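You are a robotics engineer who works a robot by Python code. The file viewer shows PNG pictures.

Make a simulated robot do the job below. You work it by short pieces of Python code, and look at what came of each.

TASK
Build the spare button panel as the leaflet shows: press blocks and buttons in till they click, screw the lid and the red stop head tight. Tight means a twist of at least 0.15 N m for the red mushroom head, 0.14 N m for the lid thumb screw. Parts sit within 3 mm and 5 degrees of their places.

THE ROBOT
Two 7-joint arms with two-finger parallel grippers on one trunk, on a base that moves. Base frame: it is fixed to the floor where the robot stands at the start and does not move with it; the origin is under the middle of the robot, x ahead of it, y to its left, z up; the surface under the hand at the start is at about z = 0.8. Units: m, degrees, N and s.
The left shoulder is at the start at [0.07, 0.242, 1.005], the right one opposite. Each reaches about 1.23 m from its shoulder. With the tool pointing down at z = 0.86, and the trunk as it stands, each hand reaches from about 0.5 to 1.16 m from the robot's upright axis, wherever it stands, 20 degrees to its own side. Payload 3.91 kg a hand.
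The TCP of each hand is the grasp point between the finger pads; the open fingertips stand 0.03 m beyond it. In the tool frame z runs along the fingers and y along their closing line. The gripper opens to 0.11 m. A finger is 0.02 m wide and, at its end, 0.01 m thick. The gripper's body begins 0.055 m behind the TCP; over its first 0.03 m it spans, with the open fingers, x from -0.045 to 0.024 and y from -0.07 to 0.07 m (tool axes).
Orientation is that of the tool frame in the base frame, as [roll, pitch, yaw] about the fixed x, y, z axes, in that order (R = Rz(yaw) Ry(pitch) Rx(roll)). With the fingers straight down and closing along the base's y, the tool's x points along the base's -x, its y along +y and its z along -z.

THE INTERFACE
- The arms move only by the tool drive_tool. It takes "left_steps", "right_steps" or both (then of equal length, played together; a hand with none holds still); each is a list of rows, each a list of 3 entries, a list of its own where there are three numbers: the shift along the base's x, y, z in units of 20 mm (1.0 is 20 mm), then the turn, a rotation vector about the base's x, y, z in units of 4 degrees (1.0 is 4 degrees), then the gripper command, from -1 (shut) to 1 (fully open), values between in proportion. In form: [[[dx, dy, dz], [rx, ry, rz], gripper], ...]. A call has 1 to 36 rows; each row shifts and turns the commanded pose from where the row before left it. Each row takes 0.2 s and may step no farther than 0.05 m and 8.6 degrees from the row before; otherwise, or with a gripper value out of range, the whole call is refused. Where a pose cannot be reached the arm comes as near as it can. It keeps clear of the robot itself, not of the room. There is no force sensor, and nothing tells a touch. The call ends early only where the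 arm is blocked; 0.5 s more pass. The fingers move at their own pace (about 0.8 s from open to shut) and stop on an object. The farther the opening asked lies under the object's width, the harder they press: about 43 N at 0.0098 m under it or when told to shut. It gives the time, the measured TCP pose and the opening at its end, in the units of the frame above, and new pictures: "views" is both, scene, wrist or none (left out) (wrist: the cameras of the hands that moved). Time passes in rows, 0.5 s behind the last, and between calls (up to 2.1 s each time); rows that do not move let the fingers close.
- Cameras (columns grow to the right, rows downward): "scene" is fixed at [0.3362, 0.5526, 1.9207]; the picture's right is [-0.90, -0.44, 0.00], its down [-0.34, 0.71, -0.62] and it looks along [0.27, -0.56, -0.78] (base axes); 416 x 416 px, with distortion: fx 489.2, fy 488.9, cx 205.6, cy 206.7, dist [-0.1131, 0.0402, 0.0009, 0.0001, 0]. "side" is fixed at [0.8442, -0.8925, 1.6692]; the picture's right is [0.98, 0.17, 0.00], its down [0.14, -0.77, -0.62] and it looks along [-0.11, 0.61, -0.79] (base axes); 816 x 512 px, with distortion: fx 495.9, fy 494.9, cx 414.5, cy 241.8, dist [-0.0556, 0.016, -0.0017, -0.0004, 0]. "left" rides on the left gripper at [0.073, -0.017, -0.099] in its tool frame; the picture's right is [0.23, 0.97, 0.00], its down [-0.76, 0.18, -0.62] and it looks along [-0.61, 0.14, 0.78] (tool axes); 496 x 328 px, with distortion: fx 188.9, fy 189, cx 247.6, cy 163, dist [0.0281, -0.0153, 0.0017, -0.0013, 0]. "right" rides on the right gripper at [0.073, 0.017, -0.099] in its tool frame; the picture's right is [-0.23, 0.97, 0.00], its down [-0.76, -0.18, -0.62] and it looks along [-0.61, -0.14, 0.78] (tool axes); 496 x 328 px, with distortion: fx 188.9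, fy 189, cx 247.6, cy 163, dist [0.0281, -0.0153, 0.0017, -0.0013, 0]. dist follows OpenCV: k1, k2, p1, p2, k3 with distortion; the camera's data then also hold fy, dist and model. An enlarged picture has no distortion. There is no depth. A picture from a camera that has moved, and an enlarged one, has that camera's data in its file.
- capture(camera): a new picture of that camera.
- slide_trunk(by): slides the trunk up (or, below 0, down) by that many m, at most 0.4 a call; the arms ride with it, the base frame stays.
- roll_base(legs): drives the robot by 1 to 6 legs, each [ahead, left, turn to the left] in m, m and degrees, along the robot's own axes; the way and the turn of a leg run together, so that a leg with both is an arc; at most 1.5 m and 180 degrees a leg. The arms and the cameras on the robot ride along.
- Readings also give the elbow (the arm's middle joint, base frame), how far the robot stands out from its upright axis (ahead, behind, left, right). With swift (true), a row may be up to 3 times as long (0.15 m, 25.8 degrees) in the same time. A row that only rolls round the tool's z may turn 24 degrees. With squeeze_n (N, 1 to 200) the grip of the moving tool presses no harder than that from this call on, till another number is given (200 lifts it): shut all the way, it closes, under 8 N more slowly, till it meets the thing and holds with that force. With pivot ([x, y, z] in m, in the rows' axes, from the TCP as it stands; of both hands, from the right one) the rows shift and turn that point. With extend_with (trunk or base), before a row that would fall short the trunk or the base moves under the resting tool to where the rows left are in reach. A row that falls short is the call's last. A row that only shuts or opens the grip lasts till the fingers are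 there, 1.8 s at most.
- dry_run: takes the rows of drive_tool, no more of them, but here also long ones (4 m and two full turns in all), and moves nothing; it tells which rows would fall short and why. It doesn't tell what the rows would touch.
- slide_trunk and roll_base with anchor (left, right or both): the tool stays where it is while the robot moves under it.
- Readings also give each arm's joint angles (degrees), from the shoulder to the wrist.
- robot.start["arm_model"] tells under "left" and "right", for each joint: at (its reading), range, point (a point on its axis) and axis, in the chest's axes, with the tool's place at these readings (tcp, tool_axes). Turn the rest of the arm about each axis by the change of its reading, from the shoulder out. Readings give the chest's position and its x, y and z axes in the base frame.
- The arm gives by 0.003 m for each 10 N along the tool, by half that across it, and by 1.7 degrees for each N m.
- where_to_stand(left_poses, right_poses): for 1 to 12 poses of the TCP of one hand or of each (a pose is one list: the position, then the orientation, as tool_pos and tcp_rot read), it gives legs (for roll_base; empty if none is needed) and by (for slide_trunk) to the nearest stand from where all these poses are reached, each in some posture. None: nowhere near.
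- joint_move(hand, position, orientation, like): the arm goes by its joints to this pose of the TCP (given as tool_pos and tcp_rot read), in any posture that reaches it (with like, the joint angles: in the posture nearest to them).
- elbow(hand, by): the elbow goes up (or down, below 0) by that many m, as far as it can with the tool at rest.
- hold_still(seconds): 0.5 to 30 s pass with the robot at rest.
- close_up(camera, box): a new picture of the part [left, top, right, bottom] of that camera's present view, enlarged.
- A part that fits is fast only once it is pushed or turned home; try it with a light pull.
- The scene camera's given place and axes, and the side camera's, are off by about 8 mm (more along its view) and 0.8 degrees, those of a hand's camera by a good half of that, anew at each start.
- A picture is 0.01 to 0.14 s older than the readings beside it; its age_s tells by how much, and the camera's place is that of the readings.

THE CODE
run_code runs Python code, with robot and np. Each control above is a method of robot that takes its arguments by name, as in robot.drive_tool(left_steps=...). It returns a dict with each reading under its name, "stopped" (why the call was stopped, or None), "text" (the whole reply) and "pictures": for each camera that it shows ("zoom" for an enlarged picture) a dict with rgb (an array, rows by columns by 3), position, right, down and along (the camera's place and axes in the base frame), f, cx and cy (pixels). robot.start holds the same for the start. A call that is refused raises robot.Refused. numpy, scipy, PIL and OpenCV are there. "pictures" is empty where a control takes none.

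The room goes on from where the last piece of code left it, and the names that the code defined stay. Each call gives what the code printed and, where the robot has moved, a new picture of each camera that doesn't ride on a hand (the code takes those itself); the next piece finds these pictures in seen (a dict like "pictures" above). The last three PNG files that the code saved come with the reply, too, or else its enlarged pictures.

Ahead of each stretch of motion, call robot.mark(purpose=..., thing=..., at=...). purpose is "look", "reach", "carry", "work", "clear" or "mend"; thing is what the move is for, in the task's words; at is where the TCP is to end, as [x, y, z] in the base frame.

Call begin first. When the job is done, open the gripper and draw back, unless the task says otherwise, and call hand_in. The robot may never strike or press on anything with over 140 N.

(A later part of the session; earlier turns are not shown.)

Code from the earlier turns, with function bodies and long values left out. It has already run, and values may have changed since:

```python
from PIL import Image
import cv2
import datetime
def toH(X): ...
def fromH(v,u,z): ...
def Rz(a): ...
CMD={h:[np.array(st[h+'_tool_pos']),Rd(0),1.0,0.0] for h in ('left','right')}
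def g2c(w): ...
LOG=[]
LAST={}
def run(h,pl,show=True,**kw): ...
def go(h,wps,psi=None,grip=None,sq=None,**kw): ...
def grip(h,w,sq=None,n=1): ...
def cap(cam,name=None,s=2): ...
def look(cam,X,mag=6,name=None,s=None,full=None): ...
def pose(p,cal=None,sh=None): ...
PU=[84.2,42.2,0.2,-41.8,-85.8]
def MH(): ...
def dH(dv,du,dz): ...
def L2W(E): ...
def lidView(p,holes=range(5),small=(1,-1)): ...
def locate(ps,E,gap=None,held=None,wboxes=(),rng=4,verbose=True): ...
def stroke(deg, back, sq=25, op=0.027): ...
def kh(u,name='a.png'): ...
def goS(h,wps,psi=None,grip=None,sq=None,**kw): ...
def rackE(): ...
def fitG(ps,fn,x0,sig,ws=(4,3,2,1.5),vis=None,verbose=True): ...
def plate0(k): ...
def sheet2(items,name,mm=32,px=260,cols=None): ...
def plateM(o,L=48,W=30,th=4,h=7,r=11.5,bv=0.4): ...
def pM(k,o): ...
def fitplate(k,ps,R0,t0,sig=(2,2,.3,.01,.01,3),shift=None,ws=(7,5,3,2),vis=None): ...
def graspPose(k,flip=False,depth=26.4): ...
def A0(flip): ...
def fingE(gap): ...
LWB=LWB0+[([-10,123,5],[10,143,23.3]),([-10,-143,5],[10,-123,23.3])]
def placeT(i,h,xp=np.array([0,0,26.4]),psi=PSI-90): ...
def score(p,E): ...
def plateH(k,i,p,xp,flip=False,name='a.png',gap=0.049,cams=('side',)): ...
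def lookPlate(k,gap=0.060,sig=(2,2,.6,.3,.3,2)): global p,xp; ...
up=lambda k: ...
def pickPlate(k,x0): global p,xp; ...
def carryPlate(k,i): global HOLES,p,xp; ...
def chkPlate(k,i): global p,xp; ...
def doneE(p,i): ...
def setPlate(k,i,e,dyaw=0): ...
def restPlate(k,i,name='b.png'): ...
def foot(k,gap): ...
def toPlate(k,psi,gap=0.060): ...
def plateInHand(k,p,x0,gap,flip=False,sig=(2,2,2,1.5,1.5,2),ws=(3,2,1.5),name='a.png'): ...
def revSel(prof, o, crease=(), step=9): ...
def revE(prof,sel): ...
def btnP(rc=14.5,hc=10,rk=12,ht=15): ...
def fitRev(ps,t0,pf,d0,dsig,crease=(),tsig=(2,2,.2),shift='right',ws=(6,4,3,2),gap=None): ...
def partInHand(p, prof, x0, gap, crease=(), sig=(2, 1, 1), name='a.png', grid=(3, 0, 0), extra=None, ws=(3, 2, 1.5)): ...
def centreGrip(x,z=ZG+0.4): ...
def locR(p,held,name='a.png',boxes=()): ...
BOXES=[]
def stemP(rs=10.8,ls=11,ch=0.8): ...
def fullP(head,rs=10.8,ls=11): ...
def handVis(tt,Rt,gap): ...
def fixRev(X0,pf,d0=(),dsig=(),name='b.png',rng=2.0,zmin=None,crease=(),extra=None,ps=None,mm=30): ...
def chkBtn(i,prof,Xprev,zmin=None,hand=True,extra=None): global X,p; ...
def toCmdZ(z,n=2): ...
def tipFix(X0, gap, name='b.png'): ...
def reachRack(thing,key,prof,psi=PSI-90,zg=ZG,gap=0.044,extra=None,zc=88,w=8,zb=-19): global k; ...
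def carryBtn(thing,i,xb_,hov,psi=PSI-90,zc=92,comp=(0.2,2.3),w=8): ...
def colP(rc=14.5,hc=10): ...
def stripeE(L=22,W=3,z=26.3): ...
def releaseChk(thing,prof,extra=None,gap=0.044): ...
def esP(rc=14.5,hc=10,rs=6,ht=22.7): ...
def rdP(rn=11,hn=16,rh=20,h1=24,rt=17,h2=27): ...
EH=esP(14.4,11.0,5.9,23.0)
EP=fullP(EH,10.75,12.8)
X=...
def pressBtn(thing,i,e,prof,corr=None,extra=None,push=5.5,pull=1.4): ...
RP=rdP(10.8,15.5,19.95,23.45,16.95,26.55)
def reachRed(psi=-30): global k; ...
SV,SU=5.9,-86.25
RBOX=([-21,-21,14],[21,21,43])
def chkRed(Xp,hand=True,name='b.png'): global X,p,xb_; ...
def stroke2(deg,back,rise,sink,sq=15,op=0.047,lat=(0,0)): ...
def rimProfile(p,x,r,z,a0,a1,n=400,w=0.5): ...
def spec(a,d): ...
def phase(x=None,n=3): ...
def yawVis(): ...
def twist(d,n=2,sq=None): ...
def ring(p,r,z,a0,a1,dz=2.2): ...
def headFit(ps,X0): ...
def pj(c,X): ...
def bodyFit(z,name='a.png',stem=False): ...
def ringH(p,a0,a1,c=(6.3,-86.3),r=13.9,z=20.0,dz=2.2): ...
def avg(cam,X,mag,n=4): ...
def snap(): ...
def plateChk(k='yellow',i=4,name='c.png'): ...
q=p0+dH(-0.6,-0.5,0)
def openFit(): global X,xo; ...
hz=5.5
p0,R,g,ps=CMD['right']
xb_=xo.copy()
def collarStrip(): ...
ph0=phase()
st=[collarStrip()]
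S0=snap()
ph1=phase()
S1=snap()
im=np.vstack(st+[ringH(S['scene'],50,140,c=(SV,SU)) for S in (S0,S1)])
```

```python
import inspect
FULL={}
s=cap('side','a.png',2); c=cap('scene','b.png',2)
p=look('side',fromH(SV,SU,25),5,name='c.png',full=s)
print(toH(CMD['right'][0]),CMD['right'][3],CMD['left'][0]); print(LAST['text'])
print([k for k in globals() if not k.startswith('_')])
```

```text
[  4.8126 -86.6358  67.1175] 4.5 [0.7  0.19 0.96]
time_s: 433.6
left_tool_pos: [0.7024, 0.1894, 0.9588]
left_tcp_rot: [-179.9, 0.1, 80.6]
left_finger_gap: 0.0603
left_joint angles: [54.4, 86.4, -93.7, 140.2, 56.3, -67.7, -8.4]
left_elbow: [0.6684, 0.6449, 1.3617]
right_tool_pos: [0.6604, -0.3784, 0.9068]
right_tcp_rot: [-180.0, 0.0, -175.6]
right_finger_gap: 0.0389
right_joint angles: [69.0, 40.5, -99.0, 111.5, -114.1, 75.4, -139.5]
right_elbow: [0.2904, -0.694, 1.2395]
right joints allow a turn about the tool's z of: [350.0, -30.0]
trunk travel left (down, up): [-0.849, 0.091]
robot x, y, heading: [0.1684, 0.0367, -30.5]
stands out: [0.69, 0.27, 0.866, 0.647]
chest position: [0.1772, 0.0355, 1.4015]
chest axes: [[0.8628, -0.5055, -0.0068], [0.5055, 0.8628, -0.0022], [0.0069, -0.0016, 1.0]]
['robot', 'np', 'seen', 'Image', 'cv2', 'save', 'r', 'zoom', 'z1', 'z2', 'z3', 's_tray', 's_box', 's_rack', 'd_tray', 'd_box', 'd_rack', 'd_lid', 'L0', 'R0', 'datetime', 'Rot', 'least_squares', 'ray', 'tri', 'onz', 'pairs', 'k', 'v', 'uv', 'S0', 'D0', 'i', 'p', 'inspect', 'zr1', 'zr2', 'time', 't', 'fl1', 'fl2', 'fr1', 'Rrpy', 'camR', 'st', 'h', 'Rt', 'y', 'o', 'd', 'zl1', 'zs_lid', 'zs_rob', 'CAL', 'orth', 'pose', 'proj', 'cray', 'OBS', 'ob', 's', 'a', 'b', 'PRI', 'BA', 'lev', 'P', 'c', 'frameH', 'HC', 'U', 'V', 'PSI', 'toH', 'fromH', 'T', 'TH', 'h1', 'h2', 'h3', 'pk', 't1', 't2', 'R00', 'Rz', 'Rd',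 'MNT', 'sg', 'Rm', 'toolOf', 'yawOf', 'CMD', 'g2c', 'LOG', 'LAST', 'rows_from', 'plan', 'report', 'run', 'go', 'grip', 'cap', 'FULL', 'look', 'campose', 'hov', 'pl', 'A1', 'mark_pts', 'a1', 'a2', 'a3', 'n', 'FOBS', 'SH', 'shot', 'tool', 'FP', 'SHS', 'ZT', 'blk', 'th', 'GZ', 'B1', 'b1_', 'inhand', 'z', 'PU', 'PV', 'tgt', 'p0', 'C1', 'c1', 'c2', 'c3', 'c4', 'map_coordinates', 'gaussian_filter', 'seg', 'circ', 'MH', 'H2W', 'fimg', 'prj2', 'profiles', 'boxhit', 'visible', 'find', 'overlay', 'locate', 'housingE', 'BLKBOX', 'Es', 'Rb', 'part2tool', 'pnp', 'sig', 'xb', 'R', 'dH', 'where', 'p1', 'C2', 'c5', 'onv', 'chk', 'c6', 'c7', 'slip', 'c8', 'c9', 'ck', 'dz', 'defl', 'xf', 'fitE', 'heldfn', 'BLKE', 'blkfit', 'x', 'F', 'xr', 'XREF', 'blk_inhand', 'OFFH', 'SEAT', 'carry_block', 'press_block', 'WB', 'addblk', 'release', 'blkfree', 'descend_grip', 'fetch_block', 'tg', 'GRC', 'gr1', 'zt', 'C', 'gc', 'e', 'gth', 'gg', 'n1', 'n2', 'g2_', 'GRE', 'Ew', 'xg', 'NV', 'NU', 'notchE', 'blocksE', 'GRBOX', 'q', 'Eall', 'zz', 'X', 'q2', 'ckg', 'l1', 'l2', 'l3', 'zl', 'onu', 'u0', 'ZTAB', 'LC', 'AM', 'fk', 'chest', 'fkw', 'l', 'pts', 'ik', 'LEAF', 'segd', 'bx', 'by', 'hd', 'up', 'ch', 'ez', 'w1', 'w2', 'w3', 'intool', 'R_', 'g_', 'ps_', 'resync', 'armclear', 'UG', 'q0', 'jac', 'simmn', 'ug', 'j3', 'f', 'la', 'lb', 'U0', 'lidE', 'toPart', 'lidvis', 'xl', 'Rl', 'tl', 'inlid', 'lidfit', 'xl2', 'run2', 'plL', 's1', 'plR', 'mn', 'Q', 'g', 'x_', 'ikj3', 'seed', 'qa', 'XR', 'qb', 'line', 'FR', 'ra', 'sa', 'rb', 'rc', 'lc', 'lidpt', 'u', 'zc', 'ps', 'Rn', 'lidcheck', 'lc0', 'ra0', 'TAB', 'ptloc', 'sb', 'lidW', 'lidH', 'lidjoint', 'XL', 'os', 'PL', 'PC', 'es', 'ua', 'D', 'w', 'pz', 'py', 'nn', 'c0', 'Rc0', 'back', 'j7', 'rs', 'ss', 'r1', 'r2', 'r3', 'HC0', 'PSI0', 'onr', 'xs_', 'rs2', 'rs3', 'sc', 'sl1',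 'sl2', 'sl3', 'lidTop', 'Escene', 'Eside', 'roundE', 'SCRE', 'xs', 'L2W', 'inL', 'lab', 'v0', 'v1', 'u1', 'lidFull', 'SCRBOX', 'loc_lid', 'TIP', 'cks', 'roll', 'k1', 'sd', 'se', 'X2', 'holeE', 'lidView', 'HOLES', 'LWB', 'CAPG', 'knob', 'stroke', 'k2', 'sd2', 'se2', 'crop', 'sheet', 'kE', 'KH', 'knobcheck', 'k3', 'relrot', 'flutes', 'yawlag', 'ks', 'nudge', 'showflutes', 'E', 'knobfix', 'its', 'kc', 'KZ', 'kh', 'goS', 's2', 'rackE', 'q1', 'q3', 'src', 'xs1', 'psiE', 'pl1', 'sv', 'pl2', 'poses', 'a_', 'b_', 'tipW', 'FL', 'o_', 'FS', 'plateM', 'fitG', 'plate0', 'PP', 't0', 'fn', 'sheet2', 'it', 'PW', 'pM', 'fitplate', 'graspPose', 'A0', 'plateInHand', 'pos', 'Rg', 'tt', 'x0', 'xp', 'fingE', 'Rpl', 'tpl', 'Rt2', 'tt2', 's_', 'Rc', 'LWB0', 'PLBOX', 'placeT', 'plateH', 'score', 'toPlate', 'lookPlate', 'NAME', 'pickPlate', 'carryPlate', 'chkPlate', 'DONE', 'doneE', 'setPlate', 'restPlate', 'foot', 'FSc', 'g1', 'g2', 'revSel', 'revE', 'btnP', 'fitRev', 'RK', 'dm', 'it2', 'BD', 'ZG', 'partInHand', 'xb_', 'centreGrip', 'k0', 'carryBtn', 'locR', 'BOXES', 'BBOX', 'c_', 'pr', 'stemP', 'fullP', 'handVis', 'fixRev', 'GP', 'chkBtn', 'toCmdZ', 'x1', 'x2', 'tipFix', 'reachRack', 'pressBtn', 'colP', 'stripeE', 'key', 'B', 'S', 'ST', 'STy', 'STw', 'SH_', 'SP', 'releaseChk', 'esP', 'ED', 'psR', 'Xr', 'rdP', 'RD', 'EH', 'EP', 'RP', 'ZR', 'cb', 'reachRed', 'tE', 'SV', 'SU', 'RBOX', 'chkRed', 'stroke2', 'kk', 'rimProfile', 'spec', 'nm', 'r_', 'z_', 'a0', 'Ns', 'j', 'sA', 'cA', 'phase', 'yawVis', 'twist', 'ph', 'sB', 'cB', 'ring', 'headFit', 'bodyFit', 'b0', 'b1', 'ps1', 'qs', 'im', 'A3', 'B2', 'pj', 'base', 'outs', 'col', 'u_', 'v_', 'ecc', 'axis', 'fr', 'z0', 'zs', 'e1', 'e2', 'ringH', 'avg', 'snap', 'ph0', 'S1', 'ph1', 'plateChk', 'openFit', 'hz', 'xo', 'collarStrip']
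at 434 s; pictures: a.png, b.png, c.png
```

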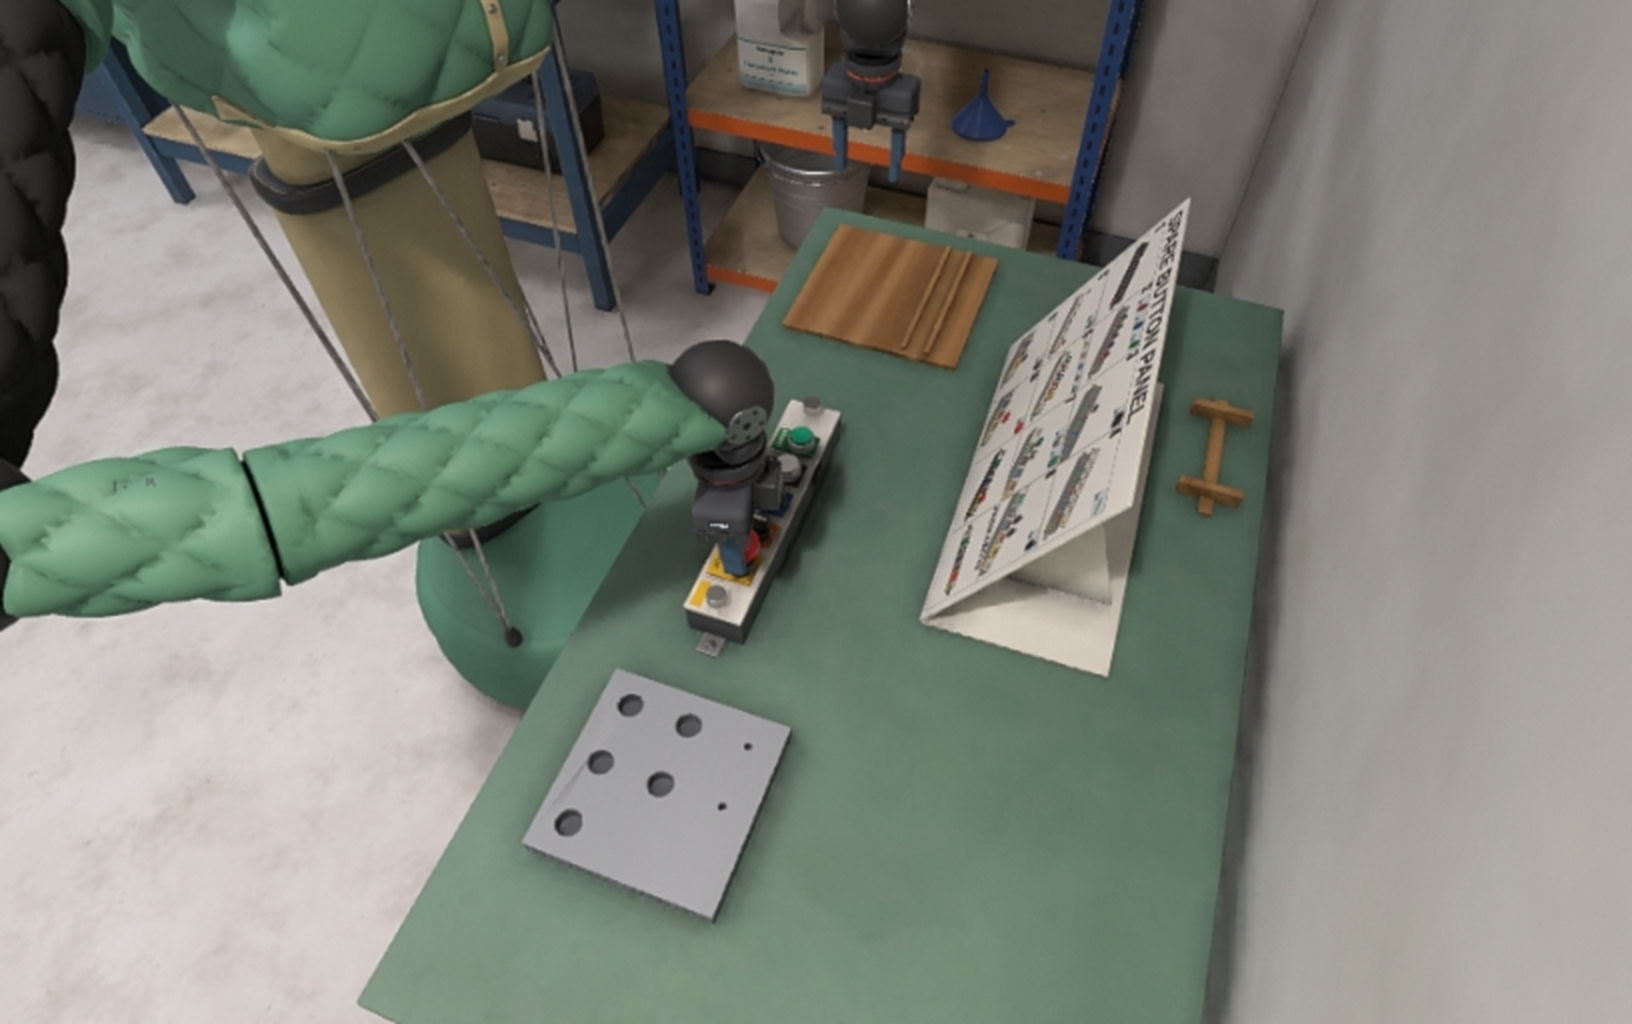

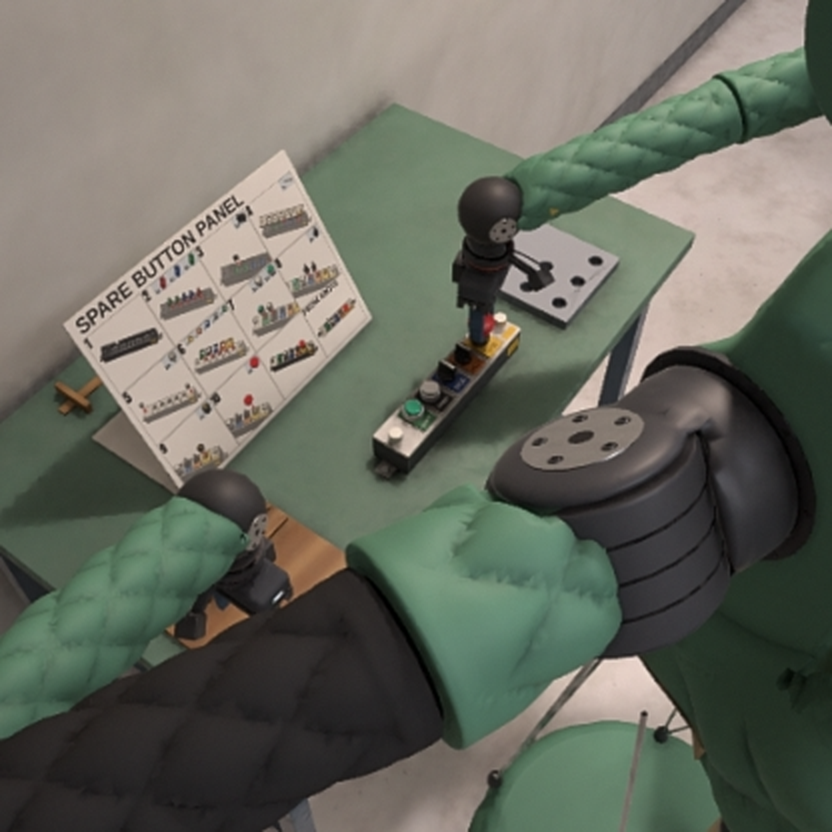

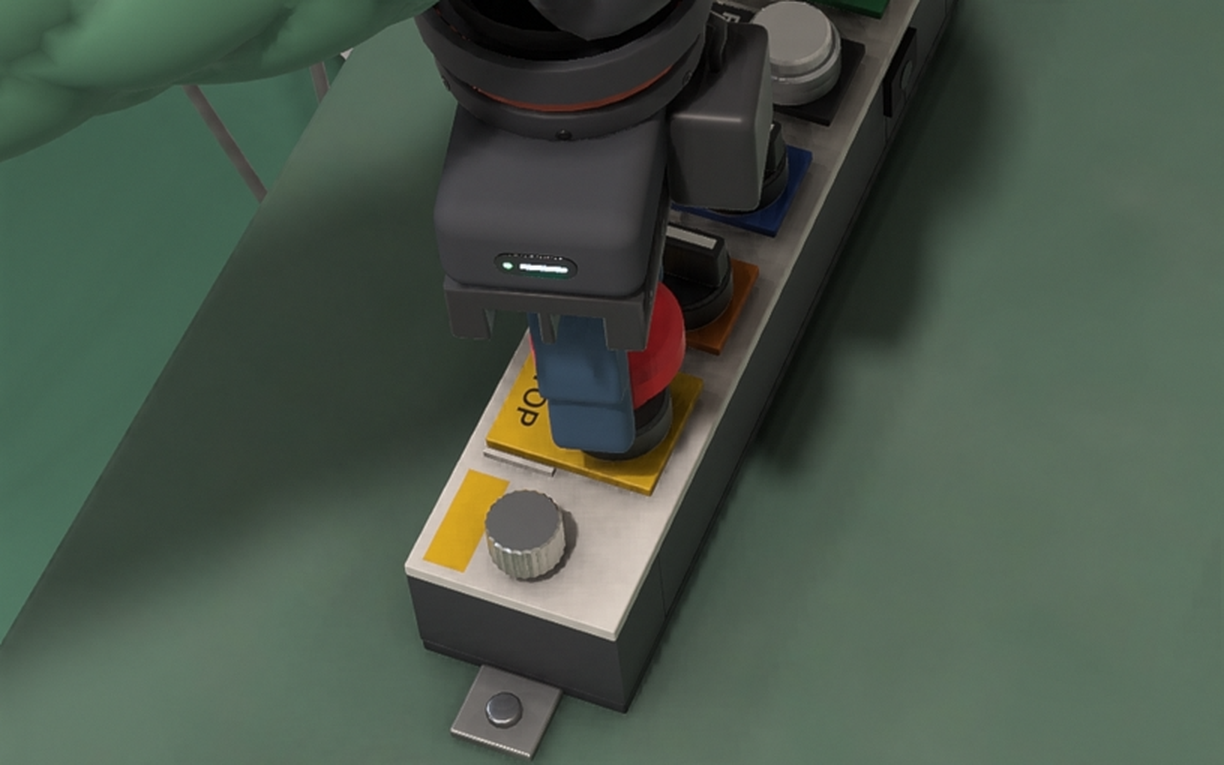

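```python
ims=[]
for box in ([80,195,140,255],[105,170,165,230],[130,140,190,200]):
    z=robot.close_up(camera='scene',box=box)['pictures']['zoom']; ims.append(cv2.resize(np.asarray(z['rgb']).astype(np.uint8),None,fx=1.5,fy=1.5,interpolation=cv2.INTER_CUBIC))
Image.fromarray(np.hstack(ims)).save('a.png')
print(EH,EP,RP)
```

```text
[(0, 0), (14.4, 0), (14.4, 10.2), (13.6, 11.0), (5.9, 11.0), (5.9, 22.0), (4.9, 23.0), (0, 23.0)] [(0, -12.8), (9.95, -12.8), (10.75, -12.0), (10.75, 0), (14.4, 0), (14.4, 10.2), (13.6, 11.0), (5.9, 11.0), (5.9, 22.0), (4.9, 23.0), (0, 23.0)] [(0, 0), (10.8, 0), (10.8, 15.5), (19.95, 15.5), (19.95, 23.45), (16.95, 26.55), (0, 26.560000000000002)]
at 434 s; pictures: a.png
```

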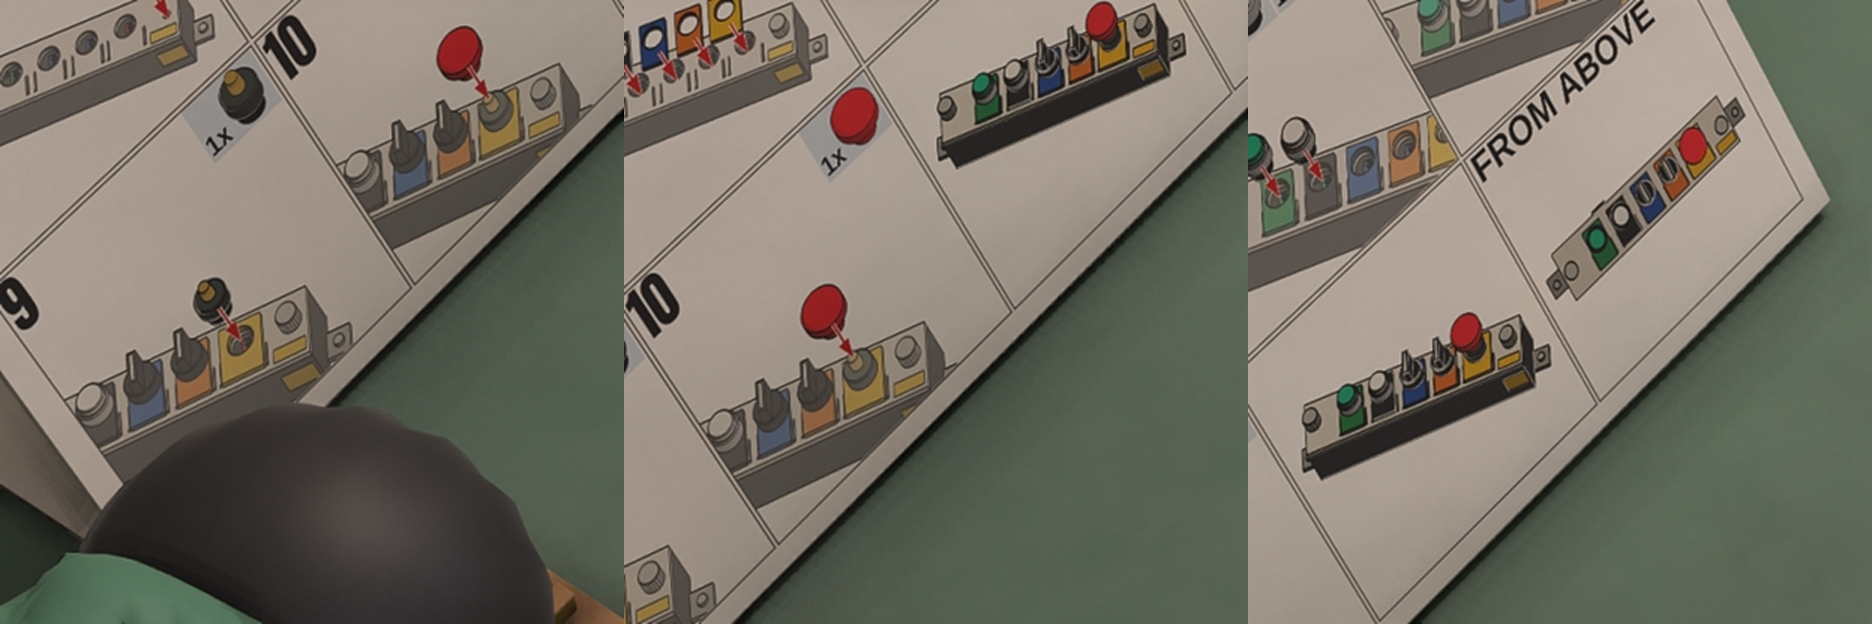

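```python
e0=chkRed(fromH(SV,SU,26.6),name='a.png')
robot.mark(purpose='work',thing='stop body',at=[float(a) for a in CMD['right'][0]+dH(0,0,1.5)])
go('right',[CMD['right'][0]+dH(0,0,1.5)],n=2)
e1=chkRed(fromH(SV,SU,27.2),name='b.png'); print('rise',e1-e0, xb_)
q=look('right',fromH(SV,SU,25),4,name='c.png',full=cap('right'))
```

```text
fit n=121/129 med=0.14px
  part in tool [ 0.26  0.02 40.62]
  locate n=213/225 med=0.42px shift=[-0.25  0.98 -0.23]
  part at H [  5.93 -86.11  26.63] yaw 14.40 tilt [-0.02  0.09]  tool-cmd [1.44 0.59 0.13]
  hand cam off [0.03 0.14 5.63]
  fit n=61/66 med=0.25px
  fixed cams: at [  5.68 -86.53  26.65] dims []
  off [-0.22 -0.28  5.65] cmd z 5.49 lag (np.float64(0.09), np.float64(-0.1))
right t=434.5 pos=[ 0.6595 -0.3781  0.9073] d(mm)=[ 0.1 -1.  -1.3] drot=[0.3  0.02 0.1 ] gap=0.039 stop=None
  fit n=122/129 med=0.25px
  part in tool [ 0.42  0.09 40.82]
  locate n=221/229 med=0.35px shift=[-0.6   1.06 -0.65]
  part at H [  5.37 -87.43  27.05] yaw 14.37 tilt [ 0.4  -0.01]  tool-cmd [ 1.03 -1.06 -0.75]
  hand cam off [-0.53 -1.18  6.05]
  fit n=69/73 med=0.32px
  fixed cams: at [  5.46 -87.71  27.16] dims []
  off [-0.44 -1.46  6.16] cmd z 6.8 lag (np.float64(0.04), np.float64(0.1))
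rise [-0.2255 -1.1785  0.5095] [ 0.421   0.09   40.8222]
at 435 s; pictures: scene, side, a.png, b.png, c.png
```

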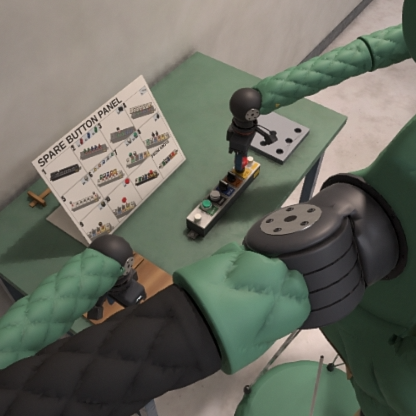

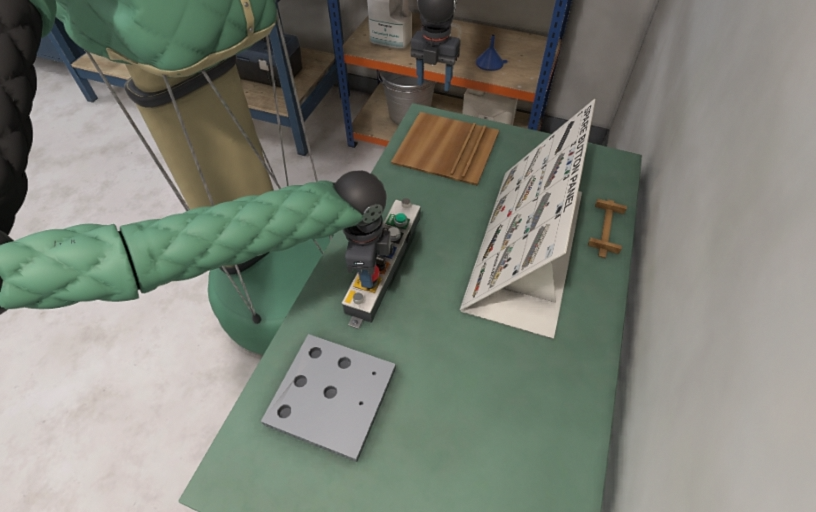

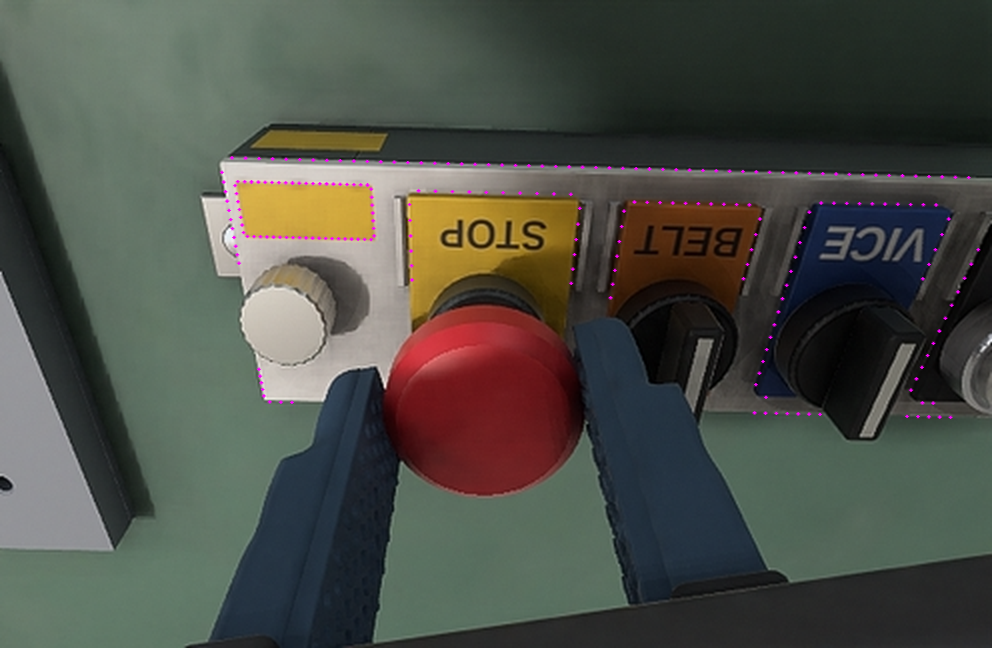

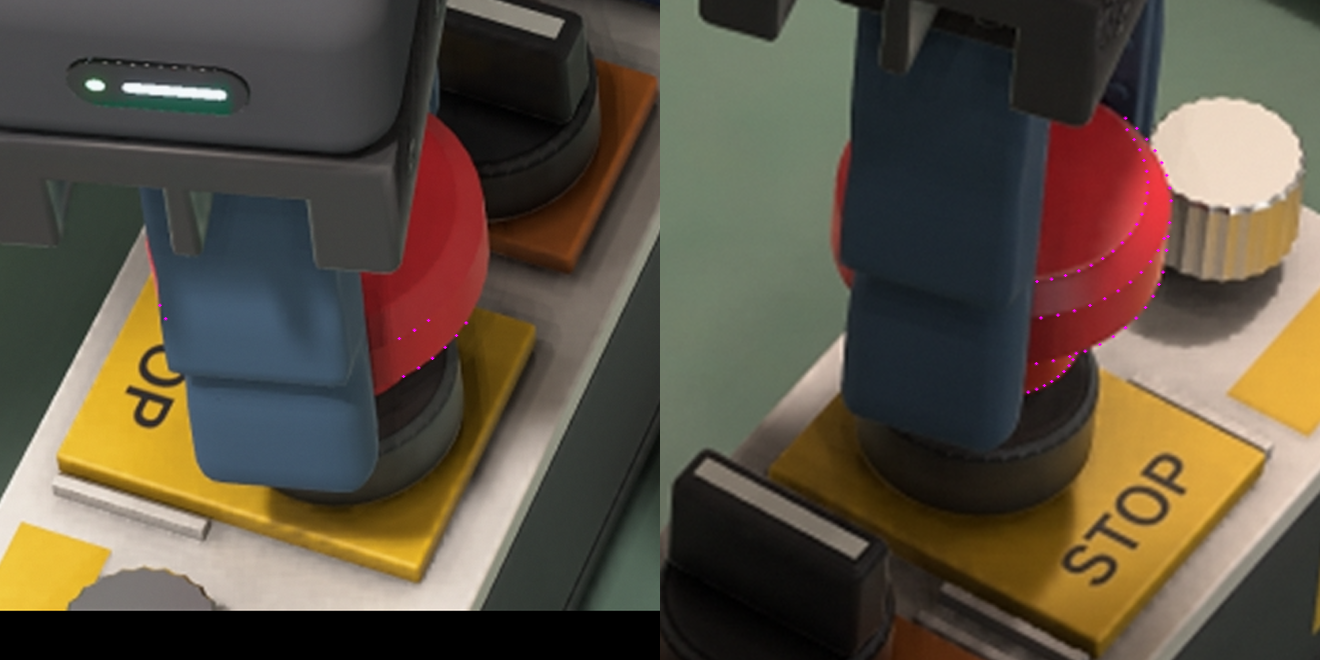

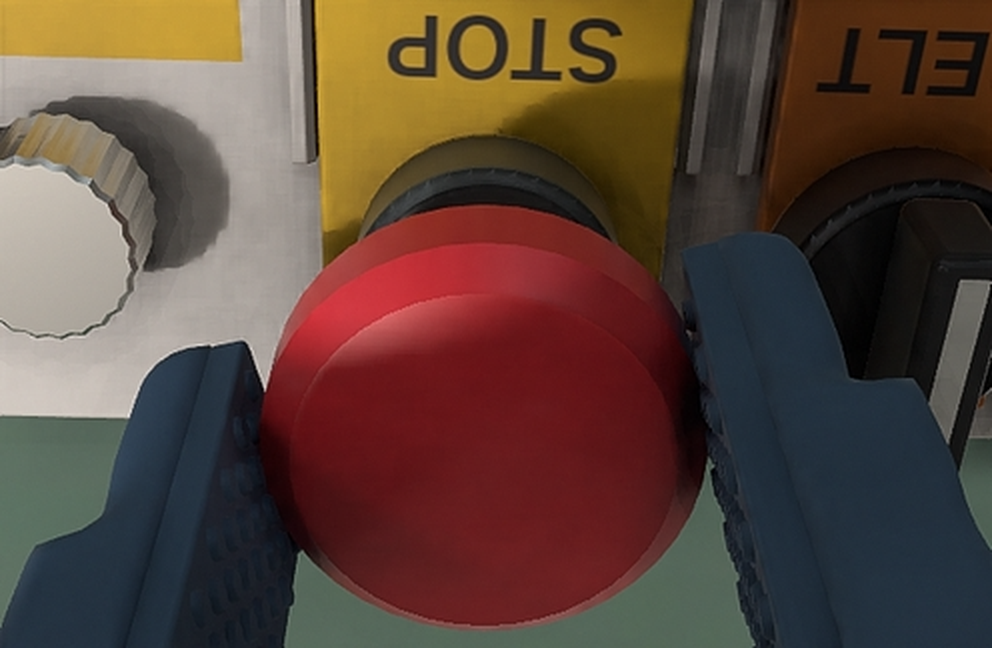

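```python
B,ps=bodyFit(0.3,'a.png'); plateChk(name='c.png')
S2=snap()
ims=[]
for k in ('side','scene'):
    a=S1[k]['rgb'].astype(float); b=S2[k]['rgb'].astype(float)
    print(k,a.shape,b.shape,S1[k]['cx'],S2[k]['cx'],S1[k]['cy'],S2[k]['cy'])
    ims.append(cv2.resize(np.hstack([a,b]).astype(np.uint8),(1400,int(1400*a.shape[0]/a.shape[1]/2))))
Image.fromarray(np.vstack(ims)).save('b.png')
```

```text
fit n=62/63 med=0.23px
  body at [  5.97 -87.24  10.08] off hole [-0.13 -1.44  0.68]
  fit n=29/29 med=0.11px
   yellow [-0.05 -0.17  0.14 -0.    0.   -0.18  0.    0.    0.  ] t [ 0.6538 -0.376   0.8493] up -10.0 n [0. 0. 1.]
  plate hole off [-0.02 -0.8   0.14] yaw -0.18
side (510, 816, 3) (510, 816, 3) 941.6 941.6 -180.3 -180.3
scene (416, 416, 3) (416, 416, 3) -199.5 -199.5 684.2 684.2
at 435 s; pictures: a.png, c.png, b.png
```

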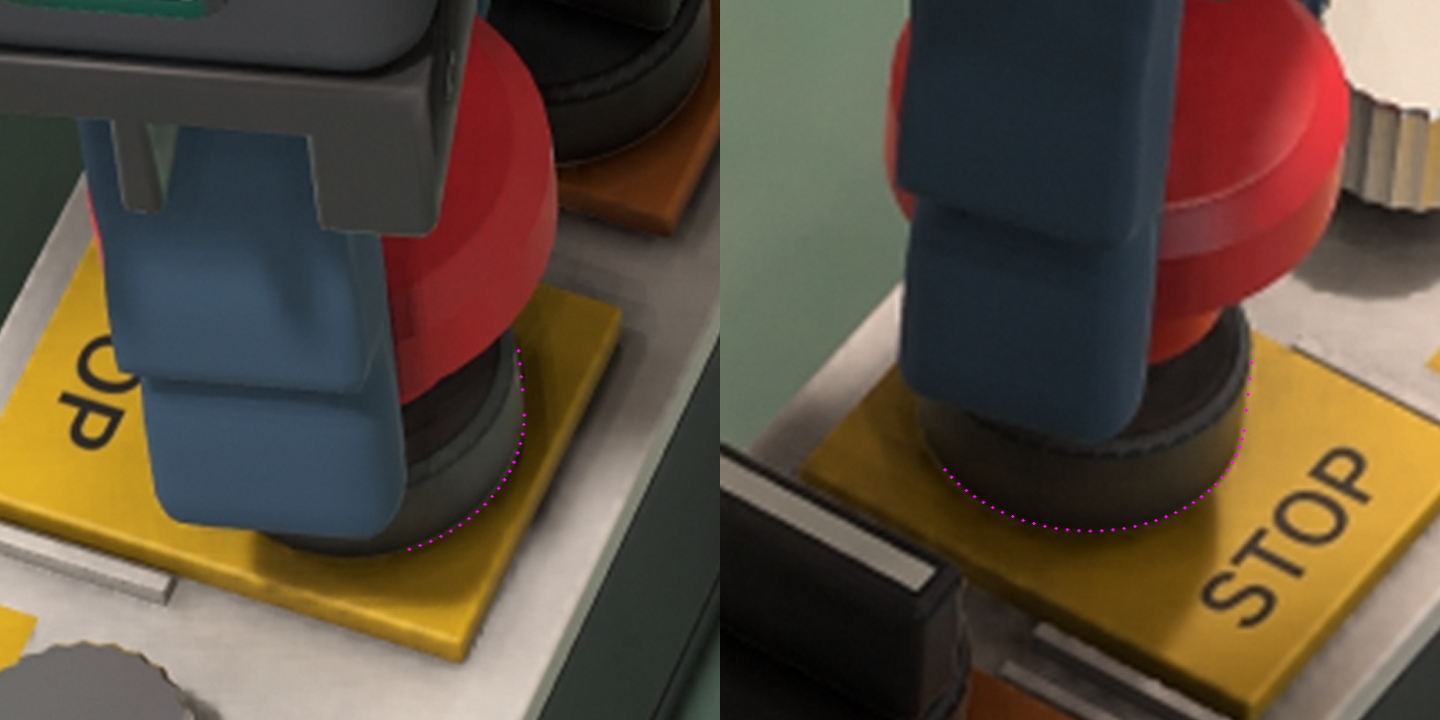

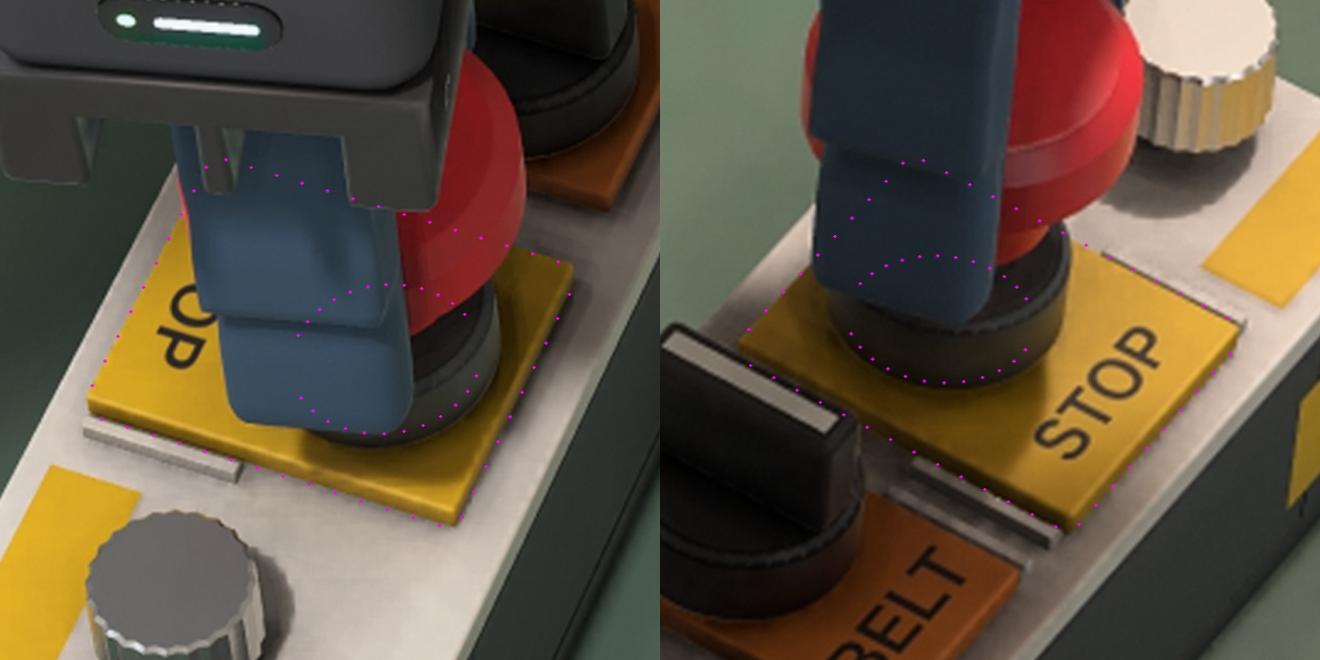

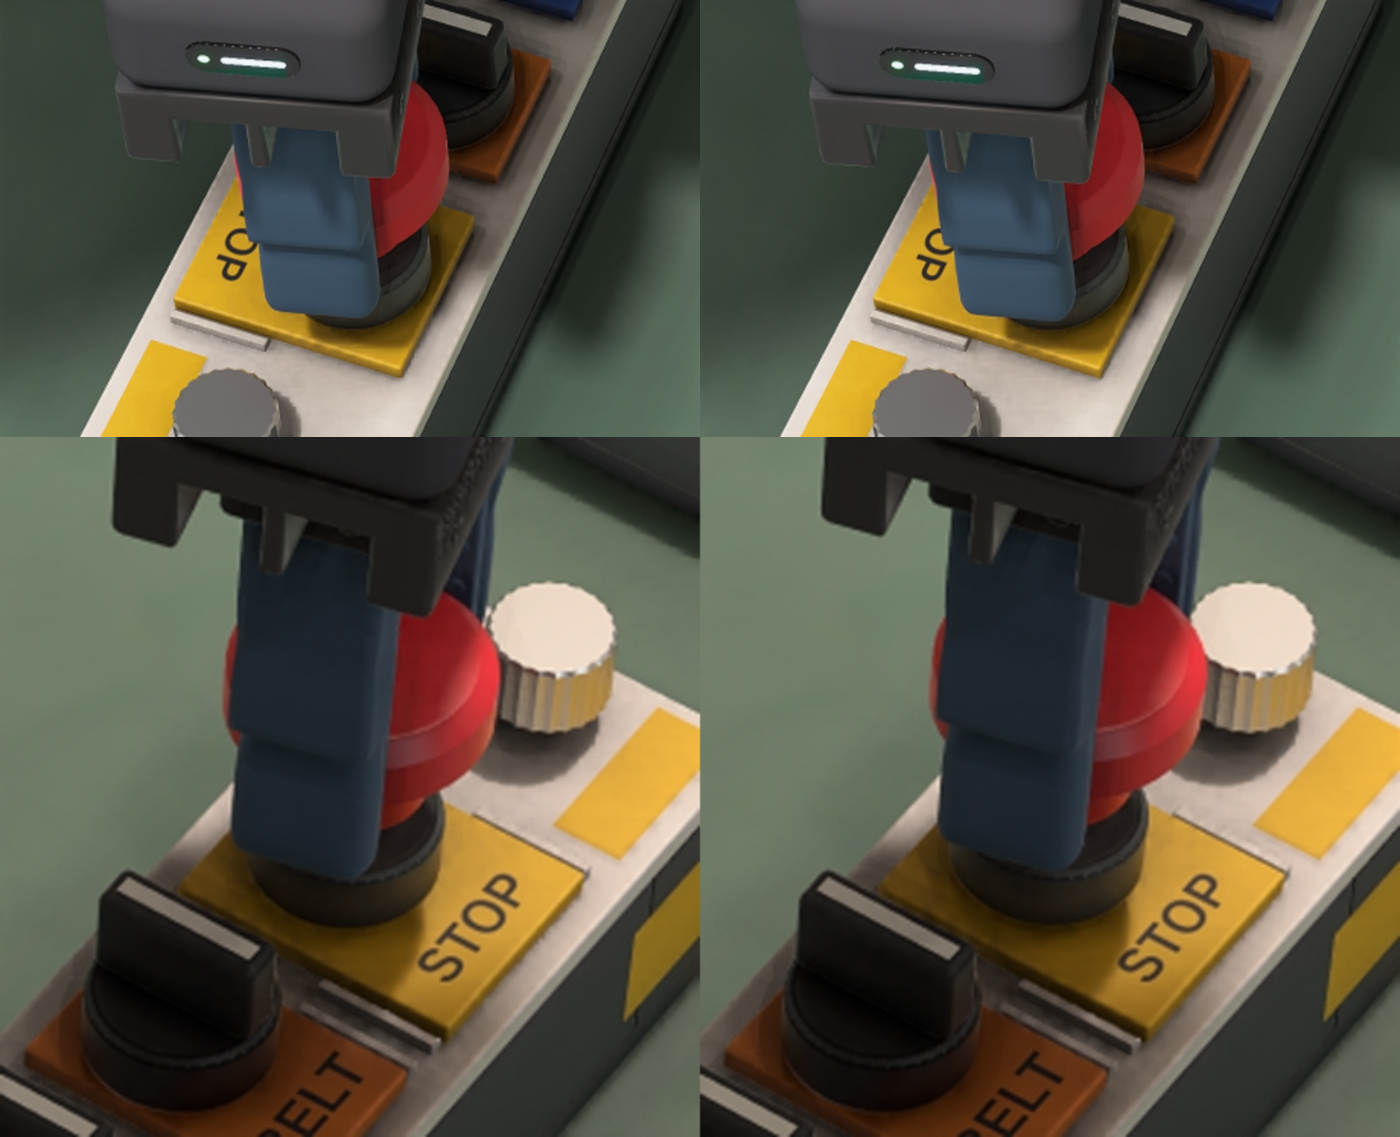

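```python
print(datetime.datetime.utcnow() if hasattr(datetime,'datetime') else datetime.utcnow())
for i,(h,p,R,r) in enumerate(LOG):
    if h!='right' and h!='left': continue
    try:
        q=toH(p)
        near=(abs(q[1]+86)<8 and r['time_s']>330) or (abs(abs(q[1])-134)<8 and q[2]<75 and abs(q[0])<15)
        if near: print(i,h,r['time_s'],'cmd',q.round(1),'meas-cmd',(toH(np.array(r[h+'_tool_pos']))-q).round(1),'J7',r[h+'_joint angles'][6],'gap',r[h+'_finger_gap'])
    except Exception as ex: print(i,ex)
```

```text
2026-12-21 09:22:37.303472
66 right 135.7 cmd [  -0.  -133.3   62.8] meas-cmd [-0.  -1.   1.7] J7 -158.4 gap 0.0184
67 right 136.9 cmd [  -0.3 -134.3   49.3] meas-cmd [1.6 0.1 2.3] J7 -158.9 gap 0.0184
68 right 137.8 cmd [  -0.9 -134.3   37.5] meas-cmd [1.5 0.5 5.5] J7 -159.0 gap 0.0184
69 right 141.4 cmd [  -0.9 -134.3   39.7] meas-cmd [2.1 1.2 2.2] J7 146.1 gap 0.0187
70 right 142.7 cmd [  -0.9 -134.3   39.7] meas-cmd [ 1.2 -1.9  0.4] J7 146.2 gap 0.0262
71 right 146.3 cmd [  -0.9 -134.3   40. ] meas-cmd [1.7 0.6 1.6] J7 -164.3 gap 0.0262
72 right 148.0 cmd [  -0.9 -134.3   40. ] meas-cmd [1.4 1.1 1.2] J7 -164.3 gap 0.0189
73 right 151.9 cmd [  -0.9 -134.3   39.3] meas-cmd [1.4 1.4 0.2] J7 152.8 gap 0.0189
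74 right 152.6 cmd [  -0.9 -134.3   39.3] meas-cmd [ 0.5 -1.2  0. ] J7 152.9 gap 0.0259
75 right 156.3 cmd [  -0.9 -134.3   39.6] meas-cmd [-0.1 -1.   0.8] J7 -164.5 gap 0.0259
76 right 157.6 cmd [  -0.9 -134.3   39.6] meas-cmd [-0.1  0.4  0.1] J7 -164.6 gap 0.0188
77 right 161.6 cmd [  -0.9 -134.3   38.9] meas-cmd [1.7 1.7 1. ] J7 152.7 gap 0.0188
78 right 162.1 cmd [  -0.9 -134.3   38.9] meas-cmd [1.8 1.7 1. ] J7 152.8 gap 0.0187
79 right 162.9 cmd [  -0.9 -134.3   38.9] meas-cmd [1.7 1.7 1. ] J7 155.4 gap 0.0187
80 right 163.5 cmd [  -0.9 -134.3   38.9] meas-cmd [1.6 1.6 1. ] J7 158.8 gap 0.0187
81 right 164.1 cmd [  -0.9 -134.3   38.9] meas-cmd [1.6 1.7 1. ] J7 163.2 gap 0.0187
82 right 164.7 cmd [  -0.9 -134.3   38.9] meas-cmd [1.5 1.7 1. ] J7 167.7 gap 0.0187
83 right 165.5 cmd [  -0.9 -134.3   38.9] meas-cmd [ 1.  -2.2 -1.1] J7 167.7 gap 0.0254
84 right 167.0 cmd [  -0.9 -134.3   38.9] meas-cmd [ 0.2 -0.7  0.2] J7 99.9 gap 0.0254
85 right 167.7 cmd [  -0.9 -134.3   38.9] meas-cmd [ 2.4 -0.4 -0.8] J7 99.8 gap 0.0187
86 right 169.1 cmd [  -0.9 -134.3   38.9] meas-cmd [ 1.7  0.2 -1.7] J7 132.2 gap 0.0187
87 right 169.7 cmd [  -0.9 -134.3   38.9] meas-cmd [ 1.6  0.3 -1.7] J7 136.7 gap 0.0187
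88 right 170.6 cmd [  -0.9 -134.3   38.9] meas-cmd [ 0.6 -0.3  0. ] J7 161.8 gap 0.0187
89 right 179.0 cmd [  -0.9 -134.3   38.9] meas-cmd [0.4 0.4 0.7] J7 162.1 gap 0.0187
90 right 187.5 cmd [  -0.9 -134.3   38.9] meas-cmd [ 0.3 -0.7  1.9] J7 162.6 gap 0.0187
91 right 195.9 cmd [  -0.9 -134.3   38.9] meas-cmd [-0.2  0.1  1.4] J7 162.7 gap 0.0187
92 right 196.6 cmd [  -0.9 -134.3   38.9] meas-cmd [0.  0.7 1.3] J7 166.8 gap 0.0187
93 right 197.1 cmd [  -0.9 -134.3   38.9] meas-cmd [1.4 0.9 1.1] J7 167.4 gap 0.0328
97 right 207.8 cmd [ -0.5 132.8  63. ] meas-cmd [ 1.4 -1.9 -1. ] J7 -155.6 gap 0.0185
98 right 208.8 cmd [ -1.5 133.2  51. ] meas-cmd [ 1.7 -2.1 -1.3] J7 -155.8 gap 0.0185
99 right 209.6 cmd [ -1.5 133.2  44.4] meas-cmd [2.  0.1 1.1] J7 -155.8 gap 0.0185
100 right 213.1 cmd [ -1.5 133.2  44.4] meas-cmd [ 2.1 -0.7  1.1] J7 131.7 gap 0.0185
101 right 221.0 cmd [ -1.5 133.2  44.4] meas-cmd [ 2.3 -1.1  1.3] J7 143.3 gap 0.0185
102 right 229.2 cmd [ -1.5 133.2  44.4] meas-cmd [ 2.4 -1.6 -0.4] J7 151.6 gap 0.0185
103 right 237.1 cmd [ -1.5 133.2  44.4] meas-cmd [ 2.7 -1.   0.1] J7 153.3 gap 0.0185
104 right 244.7 cmd [ -1.5 133.2  44.4] meas-cmd [ 1.7 -2.8  0.9] J7 149.0 gap 0.0186
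105 right 245.7 cmd [ -1.5 133.2  44.4] meas-cmd [ 2.8 -3.4  1.2] J7 153.6 gap 0.0181
106 right 246.3 cmd [ -1.5 133.2  44.4] meas-cmd [ 2.6 -3.7  1. ] J7 158.0 gap 0.0185
107 right 247.1 cmd [ -1.5 133.2  44.4] meas-cmd [ 1.9 -1.9 -0.7] J7 158.2 gap 0.0327
171 right 382.7 cmd [  6.3 -84.3  63.6] meas-cmd [ 2.5 -0.7  0.1] J7 -37.7 gap 0.0273
172 right 384.9 cmd [  6.1 -85.   36. ] meas-cmd [ 1.  -0.9  5.6] J7 -38.4 gap 0.0273
173 right 385.9 cmd [  6.1 -85.   43.4] meas-cmd [ 1.1 -0.8 -1.8] J7 -37.9 gap 0.0273
174 right 387.3 cmd [  6.1 -85.   43.4] meas-cmd [ 2.1 -1.3  0.3] J7 -38.0 gap 0.0446
177 right 396.7 cmd [  5.3 -86.2  78.7] meas-cmd [-0.1 -1.7 -0.6] J7 -171.9 gap 0.0388
178 right 397.9 cmd [  5.2 -86.5  70.2] meas-cmd [ 1.4 -1.1  0.1] J7 -167.0 gap 0.0388
179 right 398.5 cmd [  4.8 -86.5  66.7] meas-cmd [ 1.8 -1.2  3.2] J7 -167.1 gap 0.0388
180 right 402.5 cmd [  4.5 -86.5  67. ] meas-cmd [ 2.6 -1.6  1.8] J7 152.2 gap 0.0388
181 right 410.2 cmd [  4.8 -86.5  66. ] meas-cmd [ 1.5 -0.2  1.9] J7 157.3 gap 0.0384
182 right 410.8 cmd [  4.8 -86.5  66. ] meas-cmd [ 1.7 -0.3  1.9] J7 159.6 gap 0.0384
183 right 411.6 cmd [  4.8 -86.5  69.5] meas-cmd [ 0.4 -0.1 -0.5] J7 159.6 gap 0.0384
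184 right 416.0 cmd [  4.8 -86.1  84. ] meas-cmd [ 1.3 -0.3  1.4] J7 -147.5 gap 0.0386
185 right 417.9 cmd [  4.7 -86.1  63.1] meas-cmd [1.2 0.5 3.5] J7 -147.6 gap 0.0386
186 right 418.9 cmd [  4.7 -86.1  69.3] meas-cmd [ 0.3 -1.3 -0.3] J7 -147.5 gap 0.0386
187 right 421.8 cmd [  4.8 -86.1  59.9] meas-cmd [ 2.  -0.4  8. ] J7 -147.7 gap 0.0378
188 right 422.6 cmd [  4.8 -86.1  66.5] meas-cmd [ 2.3 -0.3  1.6] J7 -147.7 gap 0.0378
189 right 423.5 cmd [  4.8 -86.1  66.5] meas-cmd [1.9 0.  1.5] J7 -144.2 gap 0.0384
190 right 425.9 cmd [  4.4 -86.4  84.5] meas-cmd [ 1.6  0.8 -0.2] J7 -143.4 gap 0.038
191 right 427.5 cmd [  4.3 -87.   68.5] meas-cmd [ 1.3  0.9 -0.2] J7 -143.6 gap 0.038
192 right 428.1 cmd [  4.3 -87.   67.5] meas-cmd [1.1 0.5 0.7] J7 -143.7 gap 0.038
193 right 429.0 cmd [  4.3 -87.   61. ] meas-cmd [ 1.3 -0.4  6.3] J7 -143.9 gap 0.038
194 right 430.1 cmd [  3.7 -87.5  65.6] meas-cmd [ 0.5  0.1 -0.1] J7 -143.9 gap 0.0469
195 right 431.1 cmd [  4.8 -86.6  67.1] meas-cmd [ 0.9 -1.3 -0.6] J7 -161.4 gap 0.0469
196 right 432.0 cmd [  4.8 -86.6  67.1] meas-cmd [ 1.  -1.3 -0.4] J7 -161.5 gap 0.0389
197 right 433.6 cmd [  4.8 -86.6  67.1] meas-cmd [ 1.2 -1.1 -0.3] J7 -139.5 gap 0.0389
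198 right 434.5 cmd [  4.8 -86.6  68.6] meas-cmd [ 0.2 -1.  -1.3] J7 -139.8 gap 0.039
at 435 s; pictures: none, as the robot has not moved
```

```python
robot.mark(purpose='mend',thing='red mushroom head',at=[float(a) for a in fromH(SV,SU,66)])
p0,R,g,ps=CMD['right']; poses=[(p0+dH(0,0,-1.2),R,-1.0),(p0+dH(0,0,-2.5),R,-1.0),(p0+dH(-0.2,0,-6.5),R,-1.0),(p0+dH(-0.4,0,-10.4),R,-1.0)]
deg=296; n=14; w=np.ones(n); w[0]=w[-1]=0.5; w=np.cumsum(w)/w.sum()
poses+=[(p0+dH(-0.4,0,-10.4-1.0*f),Rz(-deg*f)@R,-1.0) for f in w]
r=run('right',(poses,ps-deg),squeeze_n=40); print(r['right_joint angles'])
e1=chkRed(fromH(SV,SU,26.0),name='b.png')
B,ps_=bodyFit(0.0,'a.png')
```

```text
right t=438.6 pos=[ 0.6619 -0.3783  0.9046] d(mm)=[ 2.9 -1.3  7.4] drot=[-0.09 -0.5  -0.  ] gap=0.0381 stop=None
[31.2, 32.4, -51.6, 111.1, -135.3, 102.3, 137.2]
  fit n=120/128 med=0.21px
  part in tool [ 0.23 -0.09 40.9 ]
  locate n=117/123 med=0.31px shift=[-1.02  0.36  0.85]
  part at H [  6.01 -86.7   25.48] yaw 78.50 tilt [ 0.01 -0.43]  tool-cmd [1.25 0.11 9.16]
  hand cam off [ 0.11 -0.45  4.48]
  fit n=172/195 med=0.25px
  fixed cams: at [  5.9  -87.03  24.92] dims []
  off [-0.   -0.78  3.92] cmd z -4.68 lag (np.float64(0.17), np.float64(-0.0))
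  fit n=71/73 med=0.19px
  body at [  5.92 -86.89   9.36] off hole [-0.18 -1.09 -0.04]
at 439 s; pictures: scene, side, b.png, a.png
```

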